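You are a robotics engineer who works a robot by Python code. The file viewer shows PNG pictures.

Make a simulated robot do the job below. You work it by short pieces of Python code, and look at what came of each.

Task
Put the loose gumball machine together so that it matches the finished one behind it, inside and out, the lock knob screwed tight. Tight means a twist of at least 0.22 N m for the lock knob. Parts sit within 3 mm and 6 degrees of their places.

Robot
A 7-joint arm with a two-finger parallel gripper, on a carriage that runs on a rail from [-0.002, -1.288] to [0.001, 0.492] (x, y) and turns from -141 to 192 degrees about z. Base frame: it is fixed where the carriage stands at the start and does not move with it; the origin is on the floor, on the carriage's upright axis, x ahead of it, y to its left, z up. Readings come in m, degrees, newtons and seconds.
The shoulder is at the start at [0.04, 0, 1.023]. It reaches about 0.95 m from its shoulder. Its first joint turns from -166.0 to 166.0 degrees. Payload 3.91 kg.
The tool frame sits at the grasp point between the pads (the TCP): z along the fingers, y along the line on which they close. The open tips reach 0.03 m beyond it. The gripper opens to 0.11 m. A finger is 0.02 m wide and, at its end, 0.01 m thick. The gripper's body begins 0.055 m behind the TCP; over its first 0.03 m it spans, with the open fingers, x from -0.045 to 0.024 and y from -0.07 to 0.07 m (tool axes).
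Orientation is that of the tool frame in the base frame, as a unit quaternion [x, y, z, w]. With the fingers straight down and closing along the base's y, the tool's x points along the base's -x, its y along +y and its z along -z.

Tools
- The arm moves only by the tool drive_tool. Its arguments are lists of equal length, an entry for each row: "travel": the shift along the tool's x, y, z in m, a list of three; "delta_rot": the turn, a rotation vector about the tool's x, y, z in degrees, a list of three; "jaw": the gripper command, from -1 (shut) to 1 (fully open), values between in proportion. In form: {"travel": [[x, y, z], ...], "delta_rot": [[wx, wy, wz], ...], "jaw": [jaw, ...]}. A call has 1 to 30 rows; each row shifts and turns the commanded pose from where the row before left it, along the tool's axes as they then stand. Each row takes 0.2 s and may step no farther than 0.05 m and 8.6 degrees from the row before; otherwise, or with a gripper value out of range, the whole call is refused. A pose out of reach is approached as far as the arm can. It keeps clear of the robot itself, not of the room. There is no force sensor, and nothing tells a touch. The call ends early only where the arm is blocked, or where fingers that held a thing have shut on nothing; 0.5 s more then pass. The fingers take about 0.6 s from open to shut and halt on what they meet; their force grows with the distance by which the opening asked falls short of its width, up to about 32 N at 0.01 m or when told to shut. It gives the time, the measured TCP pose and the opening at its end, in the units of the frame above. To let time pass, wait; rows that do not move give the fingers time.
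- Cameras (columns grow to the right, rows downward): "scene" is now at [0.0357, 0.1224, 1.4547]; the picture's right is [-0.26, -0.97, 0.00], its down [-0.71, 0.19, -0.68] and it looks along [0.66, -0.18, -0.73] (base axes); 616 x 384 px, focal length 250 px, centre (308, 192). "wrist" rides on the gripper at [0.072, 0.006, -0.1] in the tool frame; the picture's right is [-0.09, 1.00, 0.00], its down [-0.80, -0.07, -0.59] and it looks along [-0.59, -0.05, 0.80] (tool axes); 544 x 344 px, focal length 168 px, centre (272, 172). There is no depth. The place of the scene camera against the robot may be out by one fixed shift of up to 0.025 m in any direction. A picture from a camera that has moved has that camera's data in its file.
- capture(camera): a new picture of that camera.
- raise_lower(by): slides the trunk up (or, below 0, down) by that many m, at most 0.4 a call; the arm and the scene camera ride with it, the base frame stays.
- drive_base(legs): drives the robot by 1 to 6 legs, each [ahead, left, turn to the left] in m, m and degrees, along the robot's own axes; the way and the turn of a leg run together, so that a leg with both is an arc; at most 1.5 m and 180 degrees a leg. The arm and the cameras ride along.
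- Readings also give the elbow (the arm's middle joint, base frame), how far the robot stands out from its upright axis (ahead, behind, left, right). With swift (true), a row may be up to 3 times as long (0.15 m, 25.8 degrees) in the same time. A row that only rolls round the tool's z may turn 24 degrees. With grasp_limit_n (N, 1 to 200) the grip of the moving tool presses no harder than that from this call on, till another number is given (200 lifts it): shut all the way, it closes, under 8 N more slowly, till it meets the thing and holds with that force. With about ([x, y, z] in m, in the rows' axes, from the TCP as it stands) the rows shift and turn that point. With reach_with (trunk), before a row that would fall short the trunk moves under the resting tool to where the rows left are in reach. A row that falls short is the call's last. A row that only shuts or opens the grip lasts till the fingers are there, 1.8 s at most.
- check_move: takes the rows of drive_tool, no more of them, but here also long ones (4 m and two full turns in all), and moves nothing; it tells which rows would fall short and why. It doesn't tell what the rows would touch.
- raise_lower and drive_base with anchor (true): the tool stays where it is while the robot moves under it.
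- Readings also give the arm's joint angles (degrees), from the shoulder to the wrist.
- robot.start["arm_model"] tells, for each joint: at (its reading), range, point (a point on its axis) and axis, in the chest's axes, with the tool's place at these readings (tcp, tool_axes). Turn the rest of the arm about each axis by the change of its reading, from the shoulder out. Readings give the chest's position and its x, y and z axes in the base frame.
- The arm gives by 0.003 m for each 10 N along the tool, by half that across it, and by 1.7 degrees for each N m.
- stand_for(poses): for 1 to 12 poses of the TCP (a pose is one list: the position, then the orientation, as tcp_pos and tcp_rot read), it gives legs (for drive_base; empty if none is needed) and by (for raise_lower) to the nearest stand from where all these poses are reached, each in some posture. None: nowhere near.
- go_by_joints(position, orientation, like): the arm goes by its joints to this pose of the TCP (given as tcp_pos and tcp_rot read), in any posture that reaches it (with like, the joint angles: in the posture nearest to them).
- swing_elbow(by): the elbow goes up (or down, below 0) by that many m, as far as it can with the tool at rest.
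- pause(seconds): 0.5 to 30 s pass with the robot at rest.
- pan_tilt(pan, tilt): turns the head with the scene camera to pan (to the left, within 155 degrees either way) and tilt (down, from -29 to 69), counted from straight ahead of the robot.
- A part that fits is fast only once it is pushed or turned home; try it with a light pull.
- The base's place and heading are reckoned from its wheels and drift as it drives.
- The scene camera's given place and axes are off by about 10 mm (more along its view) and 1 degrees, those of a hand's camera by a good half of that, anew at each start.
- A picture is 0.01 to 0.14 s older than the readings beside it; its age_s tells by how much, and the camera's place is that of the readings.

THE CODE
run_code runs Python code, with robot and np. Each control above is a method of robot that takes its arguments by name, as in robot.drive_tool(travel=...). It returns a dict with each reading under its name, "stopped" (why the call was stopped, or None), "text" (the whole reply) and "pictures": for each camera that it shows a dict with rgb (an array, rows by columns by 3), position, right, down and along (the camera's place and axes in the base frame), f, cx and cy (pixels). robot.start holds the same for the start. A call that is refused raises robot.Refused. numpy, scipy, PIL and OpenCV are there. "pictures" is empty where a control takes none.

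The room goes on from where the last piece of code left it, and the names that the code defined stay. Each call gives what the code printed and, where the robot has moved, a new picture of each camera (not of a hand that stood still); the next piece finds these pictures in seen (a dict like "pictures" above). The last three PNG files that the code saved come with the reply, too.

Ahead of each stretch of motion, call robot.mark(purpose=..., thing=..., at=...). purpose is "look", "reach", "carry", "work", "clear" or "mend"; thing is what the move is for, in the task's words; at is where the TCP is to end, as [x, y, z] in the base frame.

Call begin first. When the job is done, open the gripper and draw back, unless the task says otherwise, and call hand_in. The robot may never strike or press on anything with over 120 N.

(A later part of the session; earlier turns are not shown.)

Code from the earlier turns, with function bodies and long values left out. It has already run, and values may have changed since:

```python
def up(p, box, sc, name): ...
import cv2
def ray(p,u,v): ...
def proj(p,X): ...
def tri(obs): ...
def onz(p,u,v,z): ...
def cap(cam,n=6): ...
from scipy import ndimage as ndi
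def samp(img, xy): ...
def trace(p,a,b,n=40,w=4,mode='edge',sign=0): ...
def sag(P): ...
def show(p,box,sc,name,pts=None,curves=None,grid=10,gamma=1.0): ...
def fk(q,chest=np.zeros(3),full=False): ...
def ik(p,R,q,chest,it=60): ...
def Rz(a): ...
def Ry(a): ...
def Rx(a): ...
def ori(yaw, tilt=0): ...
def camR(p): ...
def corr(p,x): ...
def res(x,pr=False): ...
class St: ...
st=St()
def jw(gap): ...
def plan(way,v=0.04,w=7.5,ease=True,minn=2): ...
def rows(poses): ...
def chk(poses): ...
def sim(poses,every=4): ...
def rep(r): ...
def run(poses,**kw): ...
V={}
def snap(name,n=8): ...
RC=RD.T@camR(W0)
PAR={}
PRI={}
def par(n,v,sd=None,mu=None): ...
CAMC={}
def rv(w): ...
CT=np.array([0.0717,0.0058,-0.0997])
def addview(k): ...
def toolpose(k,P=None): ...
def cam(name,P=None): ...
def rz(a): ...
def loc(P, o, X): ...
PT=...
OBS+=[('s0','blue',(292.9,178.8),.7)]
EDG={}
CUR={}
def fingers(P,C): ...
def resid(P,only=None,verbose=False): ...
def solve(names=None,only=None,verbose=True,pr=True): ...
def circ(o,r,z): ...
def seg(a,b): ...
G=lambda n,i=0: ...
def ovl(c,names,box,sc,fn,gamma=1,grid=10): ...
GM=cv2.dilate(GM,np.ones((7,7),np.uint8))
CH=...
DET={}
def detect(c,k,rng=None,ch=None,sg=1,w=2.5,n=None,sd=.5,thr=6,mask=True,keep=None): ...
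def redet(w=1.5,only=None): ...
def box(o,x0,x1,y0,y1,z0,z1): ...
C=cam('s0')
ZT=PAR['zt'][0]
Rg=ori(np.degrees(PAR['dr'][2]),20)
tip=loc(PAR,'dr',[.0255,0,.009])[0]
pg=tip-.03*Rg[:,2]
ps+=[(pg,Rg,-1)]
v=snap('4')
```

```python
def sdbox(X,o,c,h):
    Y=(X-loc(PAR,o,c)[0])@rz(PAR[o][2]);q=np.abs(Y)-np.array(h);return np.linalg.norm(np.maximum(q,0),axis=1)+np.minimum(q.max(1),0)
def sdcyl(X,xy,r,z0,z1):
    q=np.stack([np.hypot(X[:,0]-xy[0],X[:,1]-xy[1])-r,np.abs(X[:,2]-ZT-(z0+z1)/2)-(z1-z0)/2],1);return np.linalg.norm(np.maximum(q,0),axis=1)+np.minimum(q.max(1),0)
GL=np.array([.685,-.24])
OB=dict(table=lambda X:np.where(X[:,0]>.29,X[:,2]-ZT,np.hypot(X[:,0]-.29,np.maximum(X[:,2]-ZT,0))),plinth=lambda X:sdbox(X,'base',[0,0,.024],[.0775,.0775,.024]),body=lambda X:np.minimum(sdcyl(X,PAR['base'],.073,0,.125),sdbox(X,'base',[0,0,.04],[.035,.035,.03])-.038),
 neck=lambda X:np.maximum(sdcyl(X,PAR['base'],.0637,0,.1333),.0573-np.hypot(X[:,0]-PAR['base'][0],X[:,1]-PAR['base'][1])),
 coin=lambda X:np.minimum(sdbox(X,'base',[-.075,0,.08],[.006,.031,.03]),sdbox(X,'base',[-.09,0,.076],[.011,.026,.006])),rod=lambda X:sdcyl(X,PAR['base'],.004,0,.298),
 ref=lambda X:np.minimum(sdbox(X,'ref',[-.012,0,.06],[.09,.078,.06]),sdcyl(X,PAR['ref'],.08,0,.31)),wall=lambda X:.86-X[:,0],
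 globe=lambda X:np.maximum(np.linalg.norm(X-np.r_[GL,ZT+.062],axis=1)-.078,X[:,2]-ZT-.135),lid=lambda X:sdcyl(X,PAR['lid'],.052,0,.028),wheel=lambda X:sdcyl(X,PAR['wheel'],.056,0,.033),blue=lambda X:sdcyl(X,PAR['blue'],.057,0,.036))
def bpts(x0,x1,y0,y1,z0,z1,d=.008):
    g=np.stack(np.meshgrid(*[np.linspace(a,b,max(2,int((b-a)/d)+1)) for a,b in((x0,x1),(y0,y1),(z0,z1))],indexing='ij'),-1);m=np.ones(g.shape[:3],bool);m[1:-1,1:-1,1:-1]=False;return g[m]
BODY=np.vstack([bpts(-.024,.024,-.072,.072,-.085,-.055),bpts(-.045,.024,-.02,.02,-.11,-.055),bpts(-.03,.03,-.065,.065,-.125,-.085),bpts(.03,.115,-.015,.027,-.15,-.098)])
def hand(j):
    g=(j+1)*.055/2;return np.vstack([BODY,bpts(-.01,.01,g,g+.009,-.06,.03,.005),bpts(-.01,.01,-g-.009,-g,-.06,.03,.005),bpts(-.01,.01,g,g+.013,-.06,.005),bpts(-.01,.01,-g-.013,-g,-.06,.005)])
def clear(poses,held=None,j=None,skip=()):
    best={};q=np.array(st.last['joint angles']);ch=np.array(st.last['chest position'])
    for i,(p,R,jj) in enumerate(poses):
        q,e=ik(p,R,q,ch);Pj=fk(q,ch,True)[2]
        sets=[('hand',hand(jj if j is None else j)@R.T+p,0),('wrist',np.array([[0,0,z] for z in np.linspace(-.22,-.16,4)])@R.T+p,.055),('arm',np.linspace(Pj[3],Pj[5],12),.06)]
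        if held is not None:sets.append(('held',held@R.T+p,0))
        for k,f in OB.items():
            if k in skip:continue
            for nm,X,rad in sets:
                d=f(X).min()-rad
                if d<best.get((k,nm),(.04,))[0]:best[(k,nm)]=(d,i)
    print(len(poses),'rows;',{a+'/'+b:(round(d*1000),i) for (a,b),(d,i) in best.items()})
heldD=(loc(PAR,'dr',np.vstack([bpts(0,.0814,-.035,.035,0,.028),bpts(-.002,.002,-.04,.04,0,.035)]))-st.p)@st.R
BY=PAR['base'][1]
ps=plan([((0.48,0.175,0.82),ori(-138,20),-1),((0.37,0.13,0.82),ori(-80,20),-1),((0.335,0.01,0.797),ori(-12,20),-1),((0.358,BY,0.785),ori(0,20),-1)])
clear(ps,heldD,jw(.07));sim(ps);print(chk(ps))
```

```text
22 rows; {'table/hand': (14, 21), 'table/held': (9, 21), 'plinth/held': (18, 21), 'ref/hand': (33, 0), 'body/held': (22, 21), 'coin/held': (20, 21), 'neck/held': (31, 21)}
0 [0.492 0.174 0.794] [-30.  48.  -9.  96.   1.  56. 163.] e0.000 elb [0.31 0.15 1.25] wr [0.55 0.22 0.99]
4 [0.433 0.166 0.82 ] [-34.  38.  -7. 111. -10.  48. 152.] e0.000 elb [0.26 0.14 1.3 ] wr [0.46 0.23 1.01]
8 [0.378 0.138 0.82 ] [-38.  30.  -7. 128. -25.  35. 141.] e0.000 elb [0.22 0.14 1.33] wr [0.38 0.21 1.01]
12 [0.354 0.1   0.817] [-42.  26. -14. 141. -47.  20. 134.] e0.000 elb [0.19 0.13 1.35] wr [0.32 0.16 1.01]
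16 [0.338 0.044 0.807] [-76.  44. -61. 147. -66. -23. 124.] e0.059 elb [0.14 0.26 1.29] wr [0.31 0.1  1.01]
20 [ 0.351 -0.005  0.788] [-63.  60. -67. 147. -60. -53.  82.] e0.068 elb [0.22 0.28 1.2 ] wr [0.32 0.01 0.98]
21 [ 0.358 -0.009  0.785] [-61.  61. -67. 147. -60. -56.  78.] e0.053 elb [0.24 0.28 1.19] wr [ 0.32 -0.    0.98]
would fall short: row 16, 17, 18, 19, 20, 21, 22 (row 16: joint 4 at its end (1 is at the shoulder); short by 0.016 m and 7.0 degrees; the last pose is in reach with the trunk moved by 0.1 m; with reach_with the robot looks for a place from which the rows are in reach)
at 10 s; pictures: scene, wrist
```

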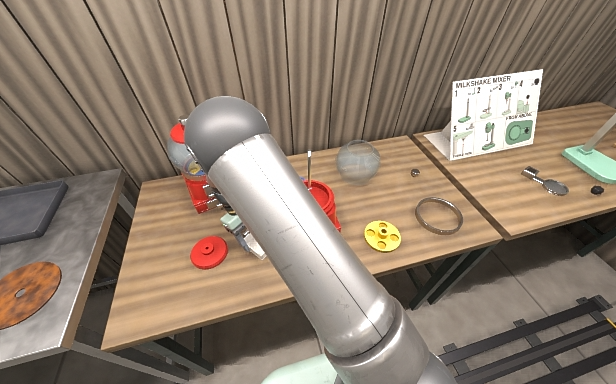

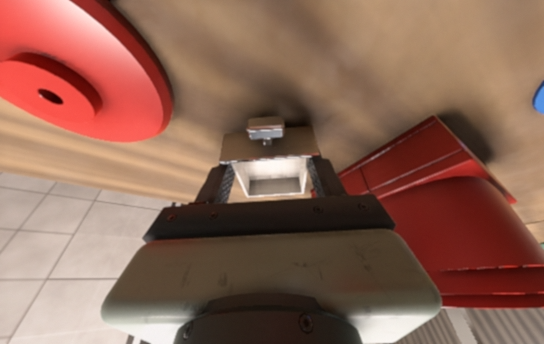

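```python
ps=plan([((0.485,0.178,0.82),ori(-134,20),-1),((0.39,0.205,0.82),ori(-60,20),-1),((0.348,BY+.23,0.79),ori(0,20),-1)])
clear(ps,heldD,jw(.07));sim(ps);print(chk(ps))
ch=np.array([0,-.23,1.023])
for nm,p,R in [('handle',(.365,BY,.783),ori(0,32)),('lid',(.493,.31,.79),ori(60,0)),('knob',(.62,-.46,.78),ori(0,0)),('wheel',(.403,-.225,.78),ori(90,40)),('wheeltop',(.52,-.022,1.09),ori(90,40)),('blue',(.69,-.005,.785),ori(50,40)),('bluetop',(.507,-.009,1.09),ori(0,40)),('blueseat',(.507,-.009,.92),ori(0,40))]:
    best=None
    for q0 in([0,30,0,110,0,40,0],[-40,40,20,100,20,40,-40],[20,40,-20,100,-20,40,-90]):
        q,e=ik(np.array(p),R,q0,ch,200)
        if best is None or e<best[1]-1e-4:best=(q,e)
    print(nm,np.round(best[0]),round(best[1],4),np.linalg.norm(np.array(p)-.205*R[:,2]-ch-[.04,0,0]).round(3))
```

```text
21 rows; {'table/hand': (19, 20), 'table/held': (14, 20), 'plinth/held': (37, 0), 'ref/hand': (31, 0)}
0 [0.494 0.174 0.793] [-30.  48.  -9.  95.   1.  56. 163.] e0.000 elb [0.31 0.15 1.25] wr [0.55 0.22 0.99]
4 [0.455 0.187 0.82 ] [-35.  40.  -6. 106. -11.  51. 150.] e0.000 elb [0.27 0.15 1.29] wr [0.48 0.25 1.01]
8 [0.415 0.198 0.82 ] [-39.  35.  -4. 117. -24.  41. 139.] e0.000 elb [0.23 0.16 1.31] wr [0.41 0.27 1.01]
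12 [0.384 0.207 0.819] [-44.  31.  -4. 127. -39.  30. 129.] e0.000 elb [0.2  0.16 1.33] wr [0.34 0.26 1.01]
16 [0.361 0.215 0.807] [-52.  30.  -9. 135. -60.  16. 126.] e0.000 elb [0.18 0.17 1.33] wr [0.3  0.24 1.  ]
20 [0.348 0.221 0.79 ] [-85.  42. -47. 140. -70. -15. 121.] e0.000 elb [0.09 0.27 1.29] wr [0.28 0.22 0.98]
every row is in reach
handle [-74.  39. -30. 141.  21. -18.  32.] 0.0 0.316
lid [-44.  69.  15.  49. -15.  63.  -4.] 0.0 0.705
knob [ 21.  56.  -0.  77.   0.  47. -22.] 0.0 0.625
wheel [  63.   58.   51.  128.  -12.   26. -102.] 0.0 0.394
wheeltop [ 25.  22.  43. 100.  29.  57. -90.] 0.0 0.535
blue [ 11.  62.  35.  88.  -9.   7. -42.] 0.0 0.584
bluetop [-38.   5.  -4. 115. -42.  31.  64.] 0.0 0.46
blueseat [-75.  31. -49. 126. -11.  -1.  48.] 0.0 0.405
at 10 s; pictures: scene, wrist
```

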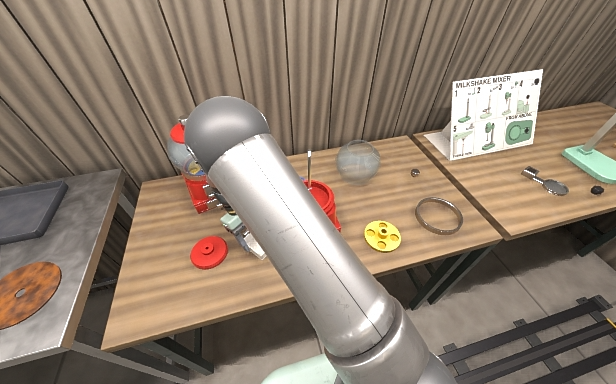

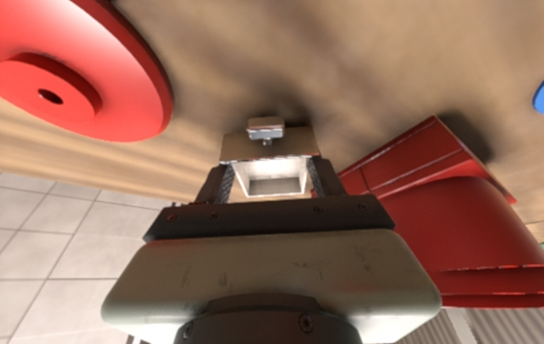

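```python
robot.mark(purpose='carry',thing='coin drawer',at=[0.407,float(BY),0.783])
r=run(ps)
if not r['stopped']:
    snap('5');addview('5')
    r=robot.drive_base(legs=[[0,-0.23,0]]);print(r['text'])
    st.last=r
```

```text
t 15.0 stop None cmd [0.348  0.2206 0.79  ] err mm [-0.8  0.1 -0.1] deg [ 0.02  0.08 -0.11] gap 0.0691
   q [-83.2, 40.5, -44.5, 139.7, -67.5, -13.1, 118.2] chest [0.0002, 0.0002, 1.0232] fk err [-0.2  0.3  0.6]
t: 16.8
tcp_pos: [0.3485, -0.011, 0.7897]
tcp_rot: [0.002, 0.985, 0.0, 0.173]
finger_gap: 0.0691
joint angles: [-83.2, 40.5, -44.3, 139.7, -67.5, -12.9, 118.3]
elbow: [0.0992, 0.034, 1.2949]
trunk travel left (down, up): [-0.468, 0.122]
robot x, y, heading: [0.0044, -0.2291, -0.1]
stands out: [0.369, 0.209, 0.932, 1.268]
chest position: [-0.0001, -0.2308, 1.0231]
chest axes: [[1.0, -0.0016, 0.0], [0.0016, 1.0, 0.0], [0.0, 0.0, 1.0]]
head pan, tilt: [-15.0, 47.1]
at 17 s; pictures: scene, wrist
```

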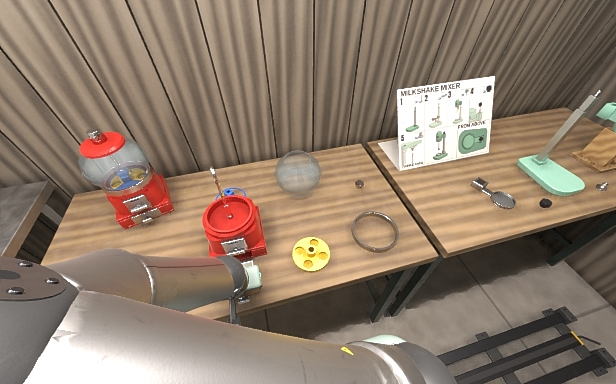

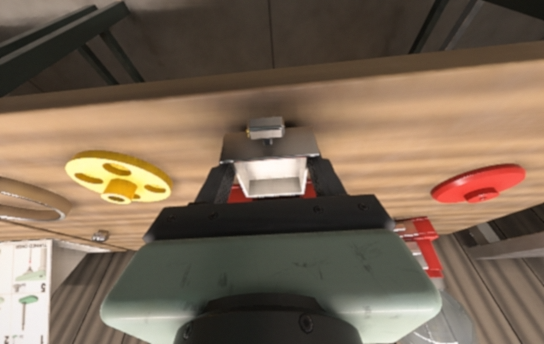

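```python
RCH=rz(-.0016)
st.p=np.array([-0.0001,-0.2308,0])+RCH@(st.p-np.array([.0001,.0003,0]));st.R=RCH@st.R
fk0=fk
def fk(q,chest=np.zeros(3),full=False):
    M=RCH if chest[1]<-.1 else np.eye(3)
    p,R,P,A=fk0(q,np.zeros(3),True)
    return (M@p+chest,M@R,P@M.T+chest,A@M.T) if full else (M@p+chest,M@R)
snap('6');addview('6')
par('od',[0,0,0],[.004,.004,.004]);OLD=set('012345')
def odo(P,t,R):
    o=P['od'];M=rz(o[2]);return M@t+np.array([o[0],o[1],0]),M@R
def toolpose(k,P=None):
    P=P or PAR;d=P['d'+k];t,R=V[k]['pt']+d[:3],rv(d[3:])@V[k]['Rt']
    return odo(P,t,R) if k in OLD else (t,R)
def cam(name,P=None):
    P=P or PAR;k=name[1:];p=V[k][name[0]];q=dict(p)
    if name[0]=='w':
        x=P['XW'];t,Rm=toolpose(k,P);R=Rm@RC;pos=t+Rm@CT
    else:
        x=P['XS'];R=CAMC[name];pos=p['position']
        if k in OLD:pos,R=odo(P,pos,R)
    q['position']=pos+R@x[:3];q['right'],q['down'],q['along']=(R@rv(x[3:6])).T;q['f']=p['f']*(1+x[6]);return q
ovl('w4',list(CUR),(0,0,544,330),3,'a.png');ovl('w5',list(CUR),(0,30,544,330),3,'b.png');ovl('w6',list(CUR),(0,30,544,290),3,'c.png')
```

```text
at 17 s; pictures: a.png, b.png, c.png
```

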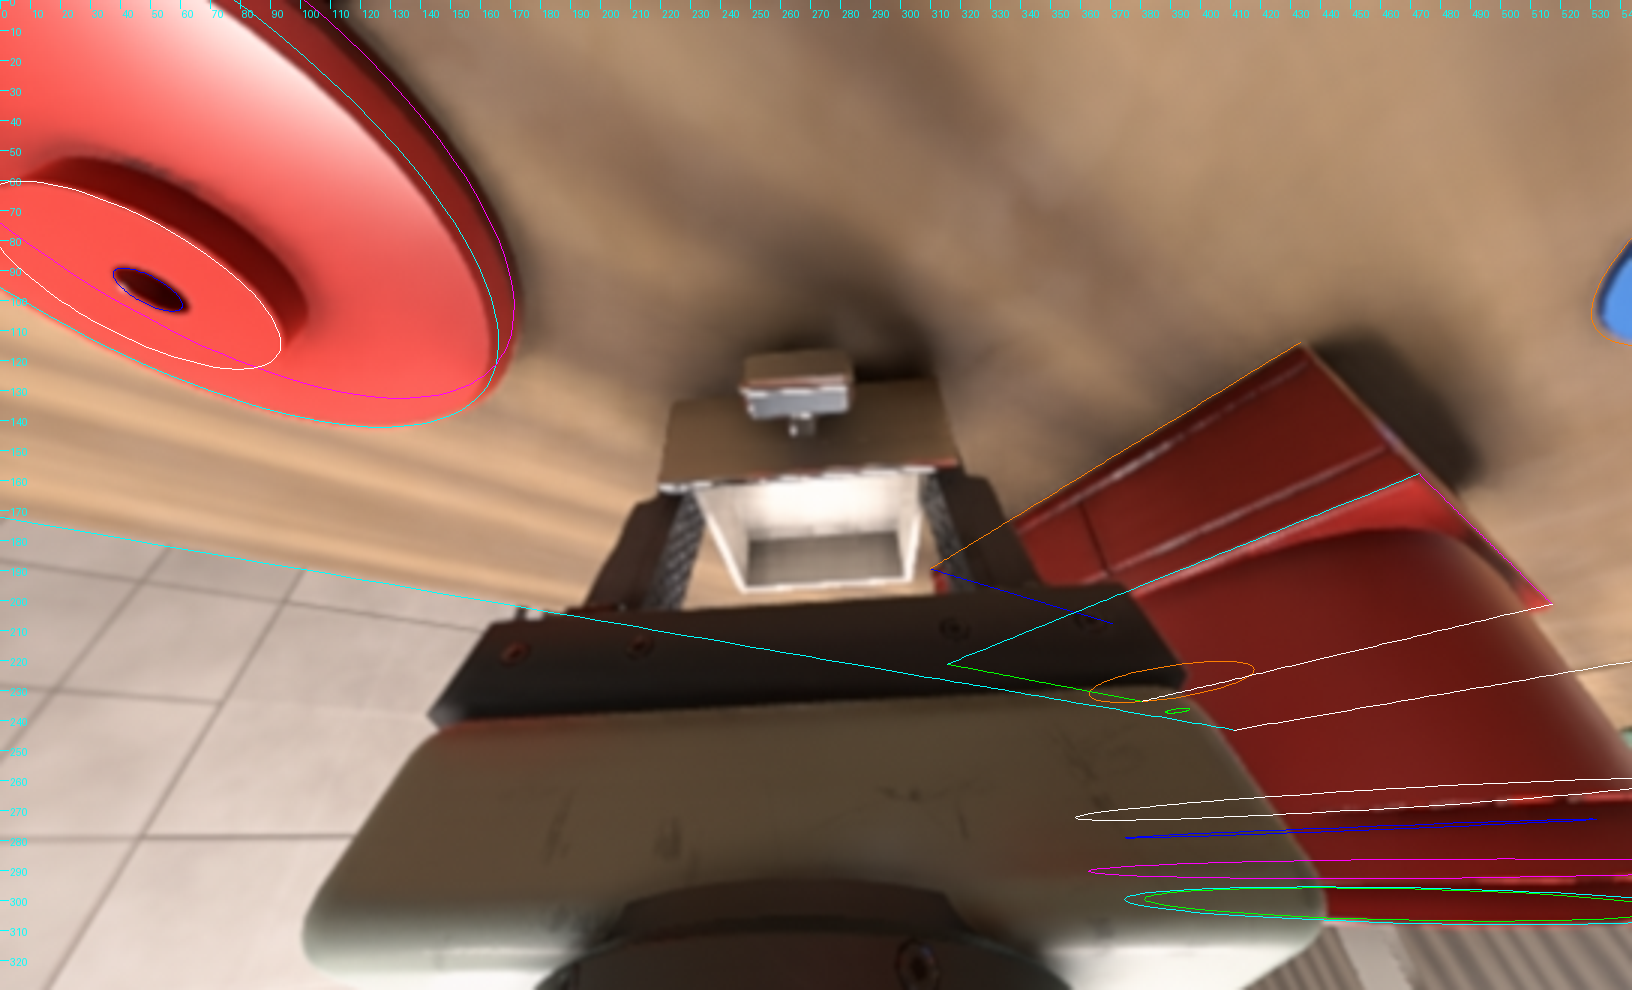

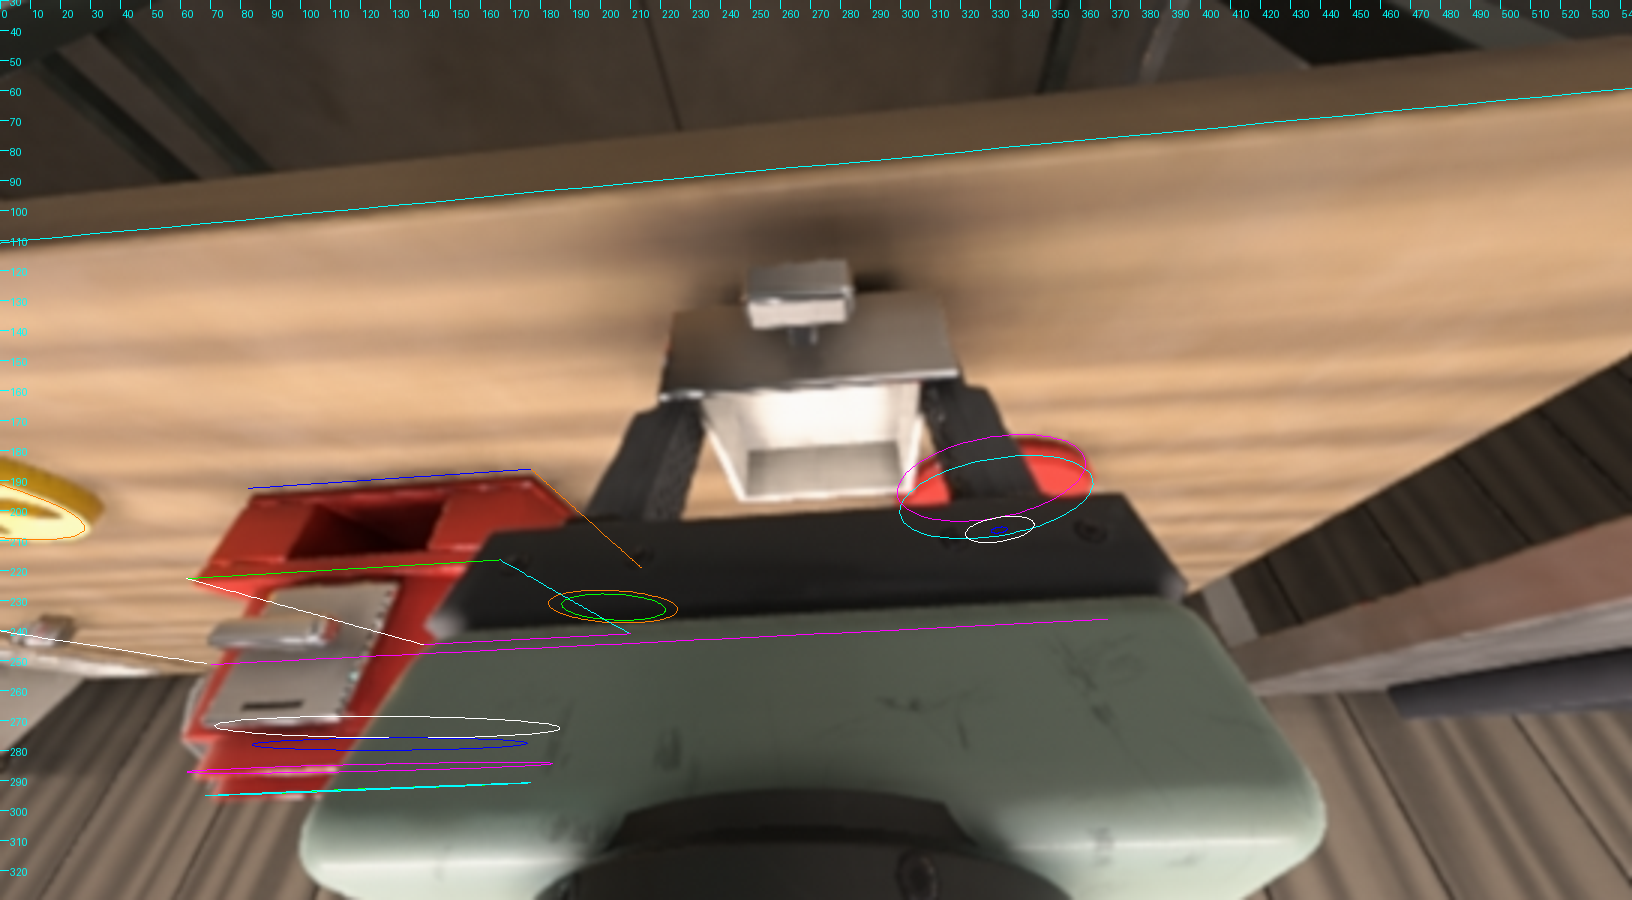

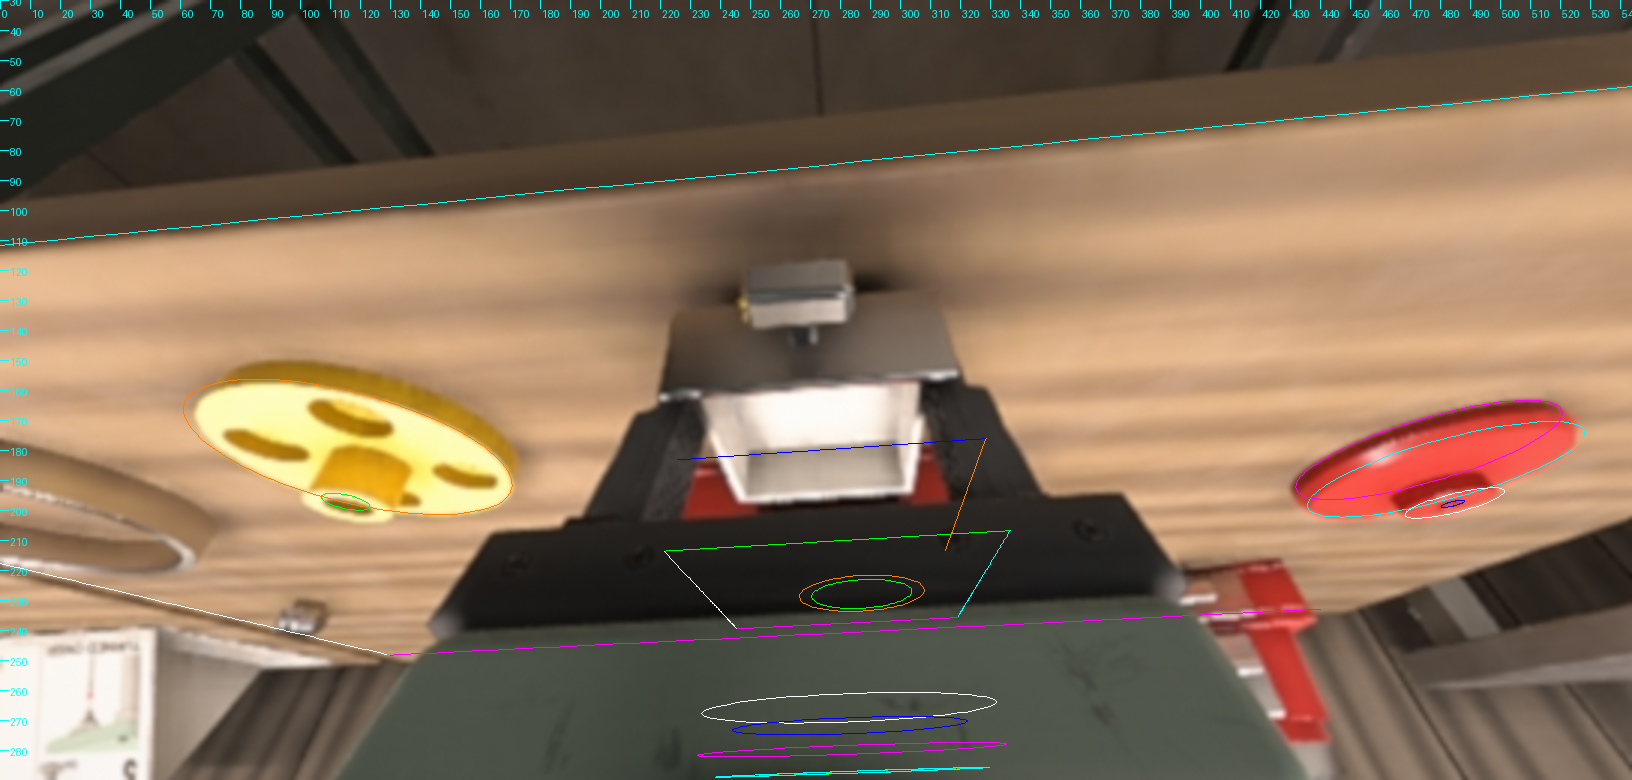

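```python
PAR['lids'][1]=.011;PAR['whs'][0]=.0553
CUR['wh_b']=circ('wheel',G('whs',0),lambda P:0);CUR['wh_hub']=circ('wheel',G('whh',1),G('whs',2));PAR['whh'][:]=[.0078,.015];PAR['whs'][2]=.034
detect('w4','lid_h',None,'R',-1,w=3);detect('w4','lid_hub',(-70,50),'R',1,w=3);detect('w4','lid_o',(100,250),'red',1,w=4);detect('w4','tfront',w=3,keep=lambda u,v:u<155)
detect('w4','bFLbbBLb',(.5,.97),'red',0,mask=False);detect('w5','bFLbbFRb',None,'red',0,w=3);detect('w6','bFLbbFRb',[(.15,.2),(.85,.92)],'red',0,w=3,mask=False)
CUR['bFRv']=seg(PT['bFRb'],PT['bFRt']);CUR['bFLv']=seg(PT['bFLb'],PT['bFLt'])
detect('w5','bFRv',(.1,.9),'red',0,w=3);detect('w3','bFLv',(.1,.9),'red',0);detect('w2','bFLv',(.1,.9),'red',0)
detect('w6','wh_o',(-140,-80),'yel',w=3);detect('w6','wh_o',None,'lum',w=3,keep=lambda u,v:np.hypot(u-118,v-198)>22);detect('w6','wh_hub',(40,200),'lum',w=3);detect('w6','wh_h',None,'lum',-1,w=2.5);detect('w5','wh_o',None,'lum',w=3)
detect('w6','lid_o',(-20,120),'red',w=3,keep=lambda u,v:abs(u-484)>20)
detect('s6','tfront',(.02,.3),w=3);detect('s6','tright',w=1.5);detect('s6','neck_i',(-70,100),'R',-1);detect('s6','neck_o',(140,250),'R',1,w=1.2);detect('s6','wh_o',None,'lum');detect('s6','bl_o',(-50,70),'blu',w=2)
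OBS+=[('w5','bFLb',(178,187.2),.7),('w5','bFRb',(83.5,194),.7),('w5','bFRt',(63,223),.7),('w4','bBLb',(434,114),.7),('w4','bBLt',(472.5,157.7),.7),('w4','bBRt',(518,201.3),.7)]
PAR['bls'][:2]=[.0555,.002];detect('w3','bl_o',(-170,-60),'blu',w=3);detect('w4','bl_o',None,'blu',w=4)
solve(verbose=False,pr=False);redet(2);solve()
C=cam('w5');show(C,(55,180,190,260),11,'a.png',curves=[proj(C,loc(PAR,'base',[(-PAR['pl'][0],y,z) for y,z in[(-.037,.006),(.037,.006),(.037,.039),(-.037,.039),(-.037,.006)]]))],gamma=.7,grid=5)
C=cam('w6');show(C,(205,110,335,210),11,'b.png',curves=[proj(C,loc(PAR,'base',[(-PAR['pl'][0],y,z) for y,z in[(-.037,.006),(.037,.006),(.037,.039),(-.037,.039),(-.037,.006)]]))],gamma=.8,grid=5)
ovl('s6',list(CUR),(190,140,410,280),7,'c.png')
```

```text
s0 tab [1.9 0.9]
w5 bFRt [1.6 1.3]
w0 tfront 30 m0.08 s0.19 | w1 tfront 24 m0.01 s0.64 | w2 tfront 30 m-0.05 s0.30 | w3 tfront 30 m0.04 s0.59 | s0 tfront 30 m0.10 s0.08 | w1 tback 13 m0.22 s0.77 | w2 tback 16 m-0.28 s0.93 | w0 tright 22 m-0.10 s0.09 | w1 tright 22 m0.02 s0.08 | s0 tright 30 m0.00 s0.07 | w1 neck_i 30 m-0.11 s0.22 | w0 neck_i 15 m0.01 s0.12 | w2 neck_i 19 m0.02 s0.17 | w3 neck_i 23 m0.17 s0.31 | s0 neck_i 16 m-0.07 s0.12 | w3 neck_o 19 m-0.02 s0.60 | w2 neck_o 7 m-0.30 s0.22 | s0 neck_o 13 m-0.00 s0.10 | w1 collar 28 m0.02 s0.20 | w3 collar 25 m0.01 s0.16 | w2 collar 20 m-0.08 s0.13 | s0 collar 7 m-0.01 s0.12 | w1 wh_o 16 m-0.28 s0.23 | w0 wh_o 16 m-0.23 s0.25 | w2 wh_o 12 m-0.44 s0.28 | s0 wh_o 30 m0.01 s0.12 | w3 lid_hub 21 m0.04 s0.24 | w3 lid_h 12 m0.20 s0.24 | w3 lid_o 29 m0.10 s0.41 | w0 lid_o 14 m0.10 s0.14 | s0 lid_o 15 m-0.02 s0.33 | w2 bl_o 28 m0.16 s0.41 | w1 bl_o 24 m-0.25 s0.17 | s0 bl_o 9 m-0.12 s0.18 | w3 bFLbbBLb 30 m0.04 s0.15 | w2 bFLbbBLb 20 m0.04 s0.08 | s0 bFLbbFRb 15 m-0.02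 s0.06 | w0 bFLbbFRb 14 m0.29 s0.18 | w1 bFLtbBLt 6 m0.73 s0.24 | w1 bFRtbBRt 5 m-0.64 s0.13 | s0 bFLbbBLb 8 m-0.14 s0.18 | w4 lid_h 19 m-0.02 s0.29 | w4 lid_hub 30 m-0.06 s0.25 | w4 lid_o 29 m-0.08 s0.28 | w4 tfront 30 m-0.32 s0.44 | w4 bFLbbBLb 28 m-0.14 s0.10 | w5 bFLbbFRb 27 m0.32 s0.15 | w6 bFLbbFRb 3 m0.20 s0.00 | w5 bFRv 9 m-0.10 s0.16 | w3 bFLv 6 m-0.04 s0.05 | w2 bFLv 3 m-0.06 s0.28 | w6 wh_o 30 m0.01 s0.23 | w6 wh_hub 10 m-0.19 s0.27 | w6 wh_h 10 m0.06 s0.25 | w5 wh_o 21 m-0.03 s0.26 | w6 lid_o 15 m0.18 s0.20 | s6 tfront 30 m0.09 s0.07 | s6 tright 30 m0.02 s0.08 | s6 neck_i 17 m0.02 s0.13 | s6 neck_o 15 m0.01 s0.10 | s6 wh_o 30 m0.11 s0.14 | s6 bl_o 6 m-0.05 s0.14 | w3 bl_o 13 m-0.03 s0.08 | w4 bl_o 10 m-0.08 s0.31 | 
XW [ 0.0025  0.0005 -0.0222  0.0133 -0.0023 -0.0004 -0.0037] +- [0.0004 0.001  0.0009 0.0009 0.0011 0.001  0.0018]
XS [-0.0081  0.0162  0.038   0.0002  0.0071  0.0117 -0.0004] +- [0.0014 0.0014 0.0026 0.0014 0.0017 0.001  0.0036]
zt [0.7412] +- [0.0013]
base [ 0.521  -0.0089 -0.0012] +- [0.0004 0.0004 0.0024]
ref [0.7534 0.2913 0.2619] +- [0.0018 0.0018 0.0182]
pl [0.0769 0.0473] +- [0.0002 0.0004]
dr [ 0.5128  0.1814 -2.5099] +- [0.0009 0.0007 0.007 ]
drs [0.0355 0.0812 0.0252 0.0396 0.0347] +- [0.0006 0.0012 0.0013 0.0005 0.0012]
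wheel [ 0.4055 -0.2119  0.0006] +- [0.0004 0.0004 0.05  ]
whs [0.0559 0.011  0.0326] +- [0.0001 0.0003 0.0004]
lid [0.4952 0.3097 0.0002] +- [0.0008 0.0006 0.05  ]
lids [0.0498 0.0142 0.0279 0.0179] +- [0.0003 0.0004 0.0004 0.0001]
blue [0.7005 0.0036 0.936 ] +- [0.0006 0.0007 0.4962]
bls [ 0.0565 -0.0004  0.0353] +- [0.0011 0.0004 0.0019]
rod [0.297] +- [0.0011]
tab [ 0.2985 -0.5772 -0.0054] +- [0.0008 0.0007 0.0016]
tabs [0.5535] +- [0.0008]
fing [-0.002  -0.0521  0.0006] +- [0.0016 0.0338 0.0003]
neck [0.0572 0.0635 0.1327] +- [0.0001 0.0003 0.0003]
collar [0.0727 0.1244] +- [0.0002 0.0003]
body [0.0725 0.108 ] +- [0.05 0.05]
floor [0.115] +- [0.05]
lidh [0.0043] +- [0.0001]
whh [0.0074 0.0152] +- [0.0004 0.0004]
bli [0.046] +- [0.05]
od [ 0.0006 -0.      0.0002] +- [0.0004 0.0006 0.0011]
at 17 s; pictures: a.png, b.png, c.png
```

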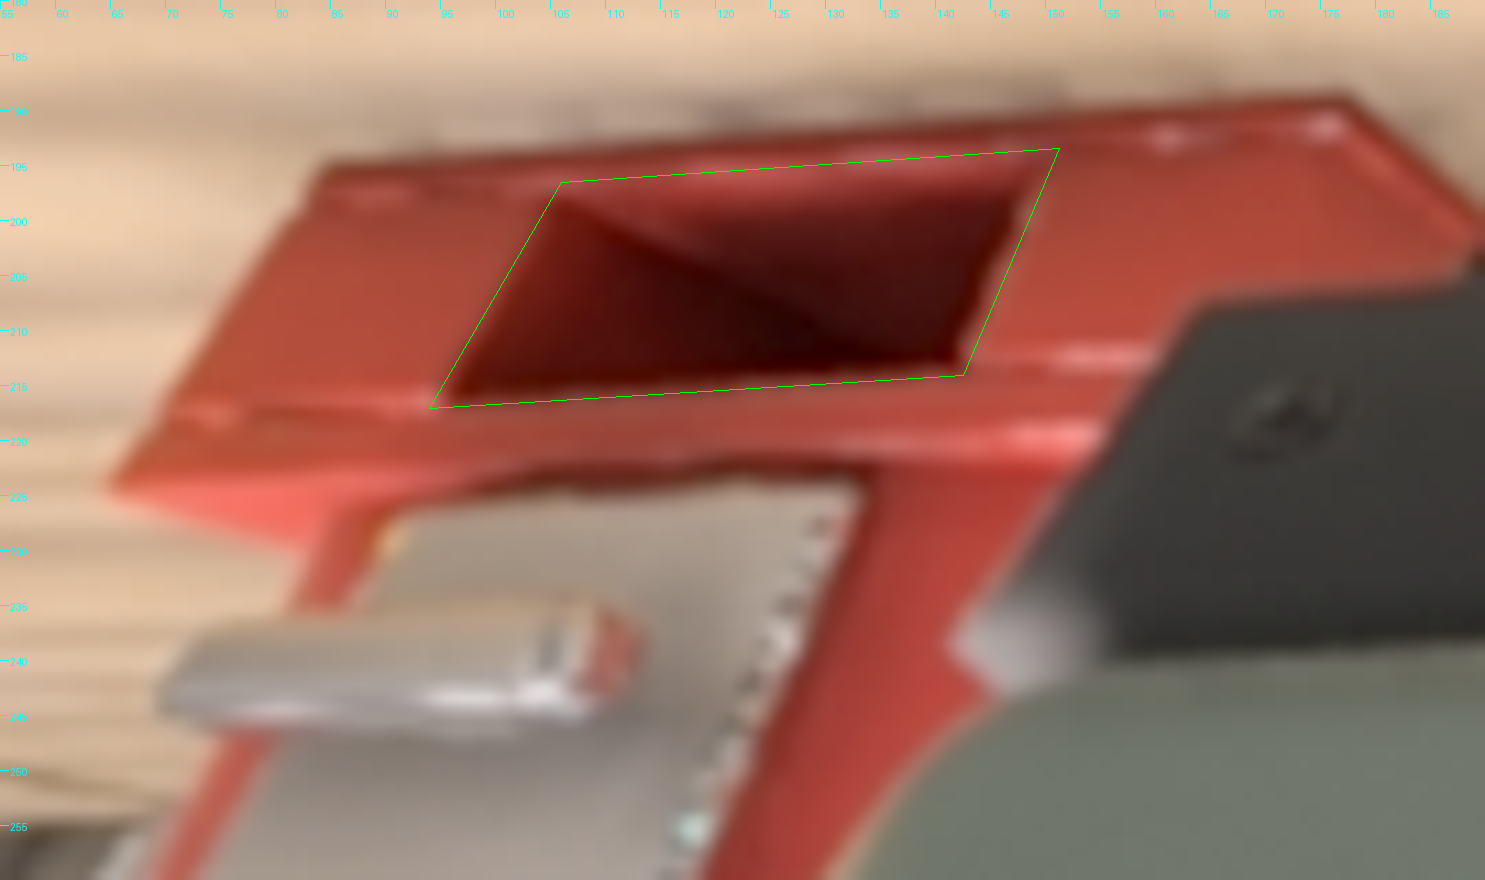

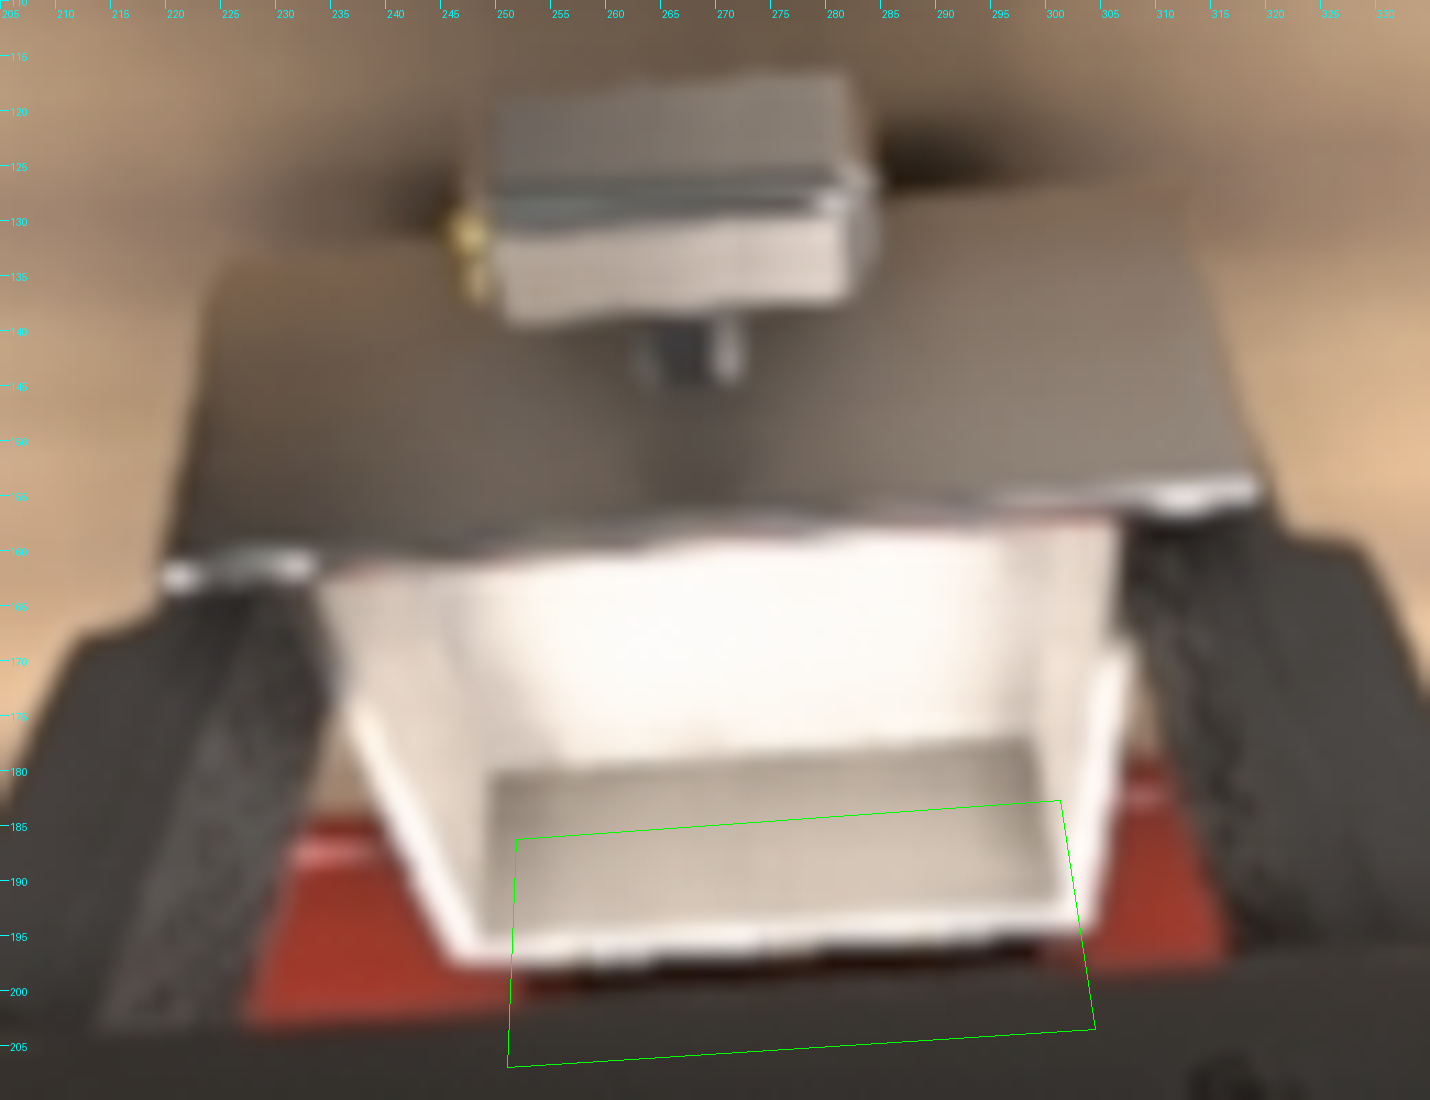

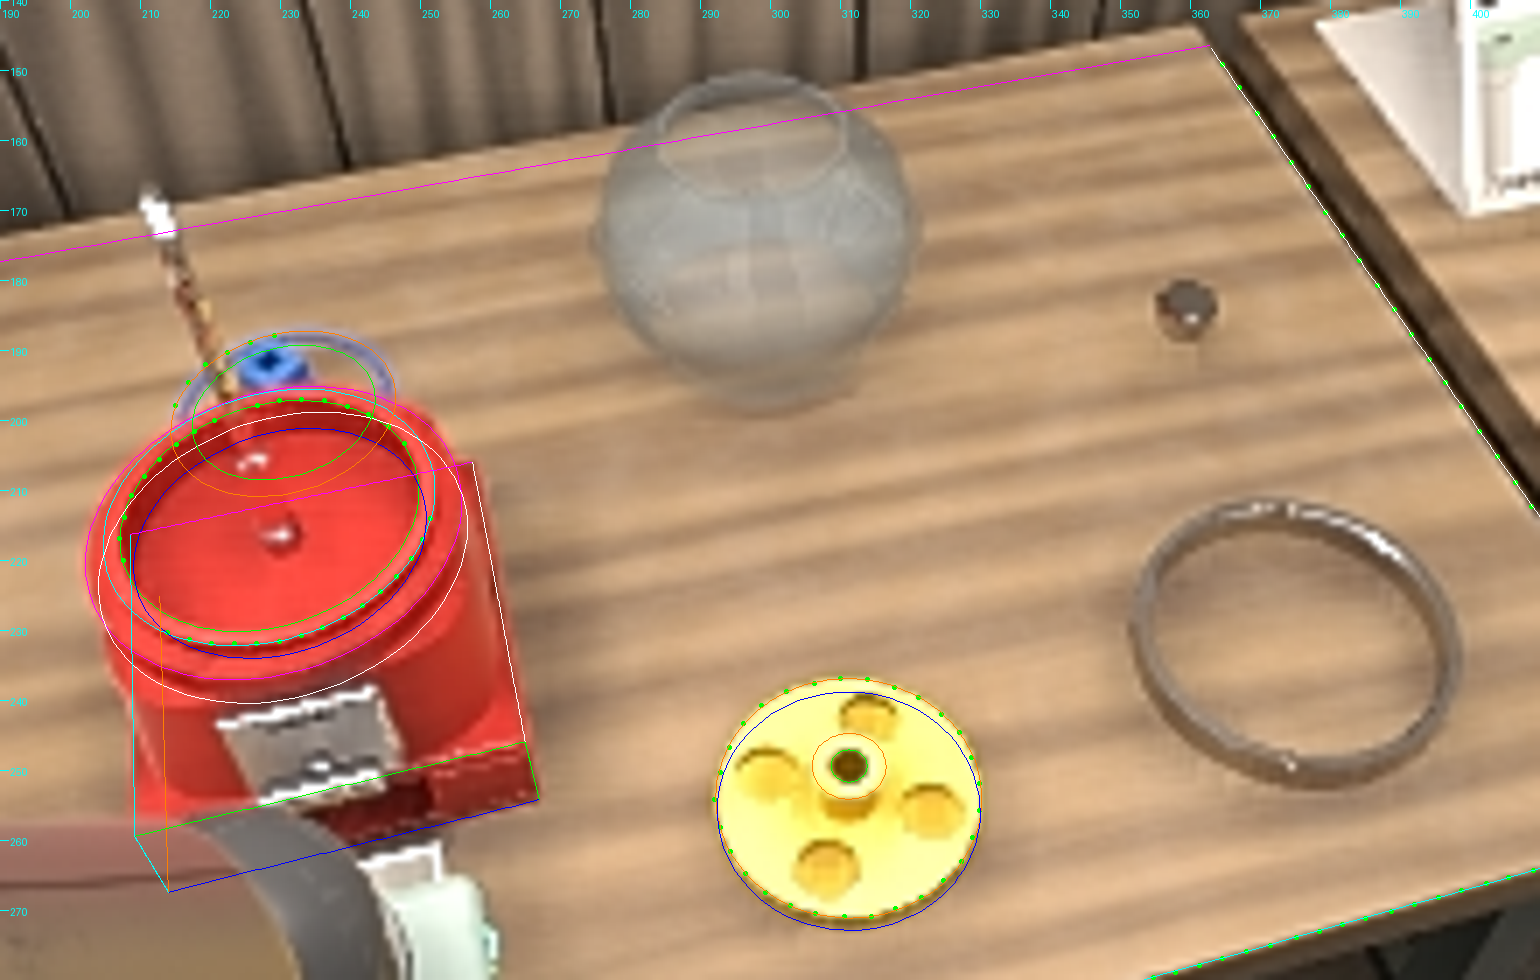

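```python
def drop(f):
    for key in list(DET):
        if f(*key):DET.pop(key);EDG.pop(key,None)
drop(lambda c,k:k=='tback' or (k=='lid_o') or (c,k)==('w1','tfront'))
OBS[:]=[o for o in OBS if not(o[0]=='w5' or o[1]=='tab')]
OBS+=[('w5','bFLb',(177.8,187.8),.7),('w5','bFRb',(84,194.6),.7),('w5','bFRt',(64,224.5),.7),('s6','blue',(228.3,191.4),.5),('s6','wheel',(311.2,249.3),.4),('s6','rod',(211.3,167.3),.7)]
PRI['XW'][1][6]=.002;PRI['XS'][1][6]=.002
par('slot',[.036,.0385,.006])
for nm,sg_ in(('slotL',1),('slotR',-1)):CUR[nm]=seg(lambda P,g=sg_:loc(P,'base',[-P['pl'][0],g*P['slot'][0],.006]),lambda P,g=sg_:loc(P,'base',[-P['pl'][0],g*P['slot'][0],.038]))
CUR['slotT']=seg(lambda P:loc(P,'base',[-P['pl'][0],-.035,P['slot'][1]]),lambda P:loc(P,'base',[-P['pl'][0],.035,P['slot'][1]]))
CUR['bFRbbBRb']=seg(PT['bFRb'],lambda P:loc(P,'base',[P['pl'][0],-P['pl'][0],0]))
detect('w5','slotL',(.3,.9),'R',0,w=2);detect('w5','slotR',(.15,.9),'R',0,w=2);detect('w5','slotT',(.1,.9),'R',0,w=2)
detect('s0','slotL',(.3,.7),'R',0,w=1.5);detect('s6','slotR',(.3,.7),'R',0,w=1.5);detect('s6','bFRbbBRb',(.05,.8),'red',0);detect('s6','bFLbbFRb',(.5,.95),'red',0)
detect('s6','collar',(40,130),'red',1,w=1.5)
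redet(1.5);solve(verbose=False,pr=['XW','XS','zt','base','slot','pl','od','d4','d5','d6','drs','fing','rod'])
C=cam('w6');t,R=toolpose('6')
def bywidth(C,a,b,wd,R,t):
    o,d1=ray(C,*a);_,d2=ray(C,*b);l=np.linalg.lstsq(np.stack([-d1,d2],1),R[:,1]*wd,rcond=None)[0];return o+l[0]*d1,o+l[1]*d2
for a,b,wd in[((245.7,197.8),(304.6,194.2),.070),((249.4,180),(298.7,176.8),.064),((219.3,163),(320,154.5),.079)]:
    A,B=bywidth(C,a,b,wd,R,t);print(A,B,R.T@((A+B)/2-t))
print(t,st.p)
C=cam('w4');t,R=toolpose('4');print('w4',[R.T@(onz(C,*uv,PAR['zt'][0]+.026)-t) for uv in((247,197.8),(304,193.5))])
show(C,(205,110,335,210),11,'b.png',gamma=.8,grid=5)
```

```text
XW [ 0.0027  0.0009 -0.023   0.0143 -0.0028 -0.0009 -0.0005] +- [0.0004 0.001  0.0009 0.001  0.0012 0.001  0.0014]
XS [-0.0074  0.0159  0.0378  0.0002  0.0068  0.012   0.0002] +- [0.0013 0.0014 0.0017 0.0014 0.0016 0.001  0.0017]
zt [0.7414] +- [0.0013]
base [ 0.5214 -0.0095 -0.0025] +- [0.0005 0.0004 0.0024]
pl [0.0769 0.0474] +- [0.0002 0.0003]
drs [0.0355 0.0812 0.025  0.0397 0.0345] +- [0.0006 0.0012 0.0013 0.0005 0.0013]
rod [0.2973] +- [0.001]
fing [-0.0022 -0.0553  0.0006] +- [0.0016 0.0337 0.0003]
d4 [-0.0004  0.0004  0.0006  0.0018  0.0021  0.0004] +- [0.0003 0.0003 0.0002 0.0009 0.001  0.0009]
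d5 [-0.0005 -0.0001 -0.0006  0.0002  0.001  -0.0007] +- [0.0004 0.0004 0.0003 0.0009 0.0012 0.001 ]
d6 [ 0.      0.0002 -0.0001  0.0007  0.0002  0.    ] +- [0.0004 0.0004 0.0003 0.001  0.0011 0.0011]
od [ 0.0009  0.0003 -0.0009] +- [0.0004 0.0007 0.0012]
slot [0.0357 0.0384 0.006 ] +- [0.0003 0.0003 0.05  ]
[ 0.4071 -0.0451  0.7838] [0.4073 0.0249 0.7841] [-0.0542  0.0003  0.0261]
[ 0.4107 -0.0426  0.7568] [0.411  0.0214 0.7571] [-0.0484 -0.0002  0.0527]
[ 0.3292 -0.0489  0.7904] [0.329  0.0301 0.79  ] [ 0.0171  0.0008 -0.0065]
[ 0.3474 -0.0103  0.79  ] [ 0.3482 -0.0111  0.79  ]
w4 [array([-0.0603, -0.035 ,  0.0324]), array([-0.0581,  0.0355,  0.0314])]
at 17 s; pictures: b.png
```

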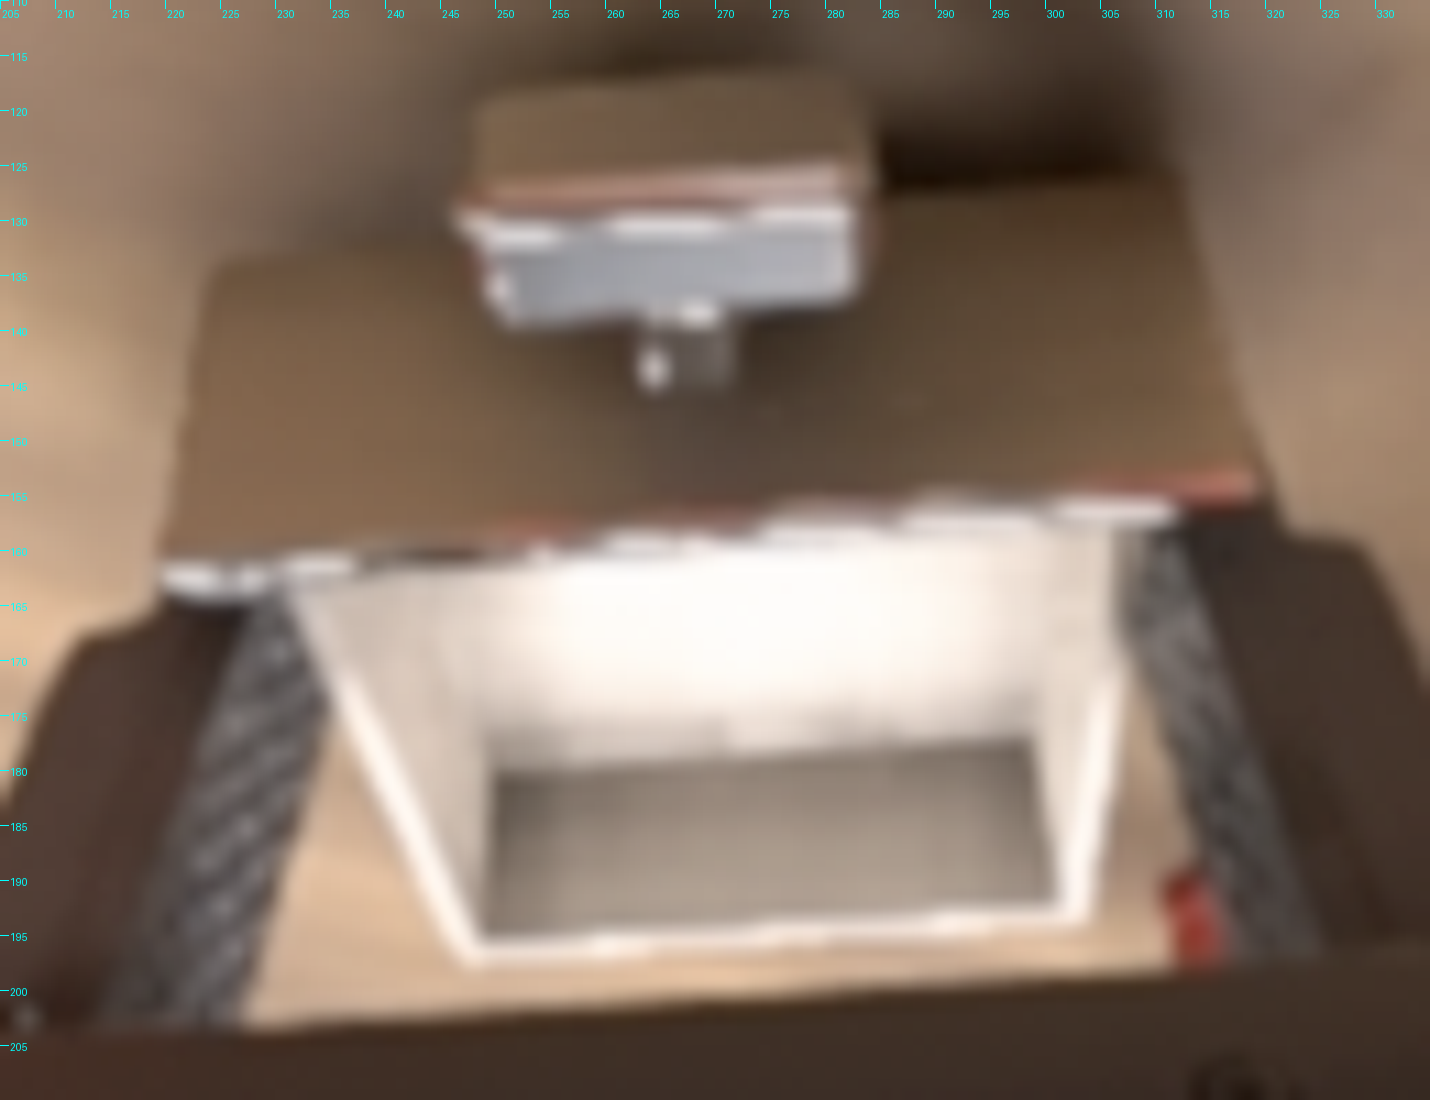

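```python
ZT=PAR['zt'][0];BY=-0.0096
r=run(plan([((0.374,BY,0.7838),ori(-.1,21.5),-1)],v=.02))
snap('7');addview('7');C=cam('w7')
show(C,(225,160,325,215),14,'b.png',curves=[proj(C,loc(PAR,'base',[(-PAR['pl'][0],y,z) for y,z in[(-.036,.006),(.036,.006),(.036,.0385),(-.036,.0385),(-.036,.006)]]))],gamma=.8,grid=5)
C=cam('s7');show(C,(205,225,285,285),14,'c.png',gamma=.8,grid=5)
```

```text
t 17.9 stop None cmd [ 0.374  -0.0096  0.7838] err mm [-1.2  1.  -0.9] deg [0.25 0.18 0.03] gap 0.0691
   q [-81.0, 43.6, -45.0, 136.8, -65.7, -14.7, 116.0] chest [0.0008, -0.231, 1.0228] fk err [-0.1 -0.6 -0.1]
at 18 s; pictures: scene, wrist, b.png, c.png
```

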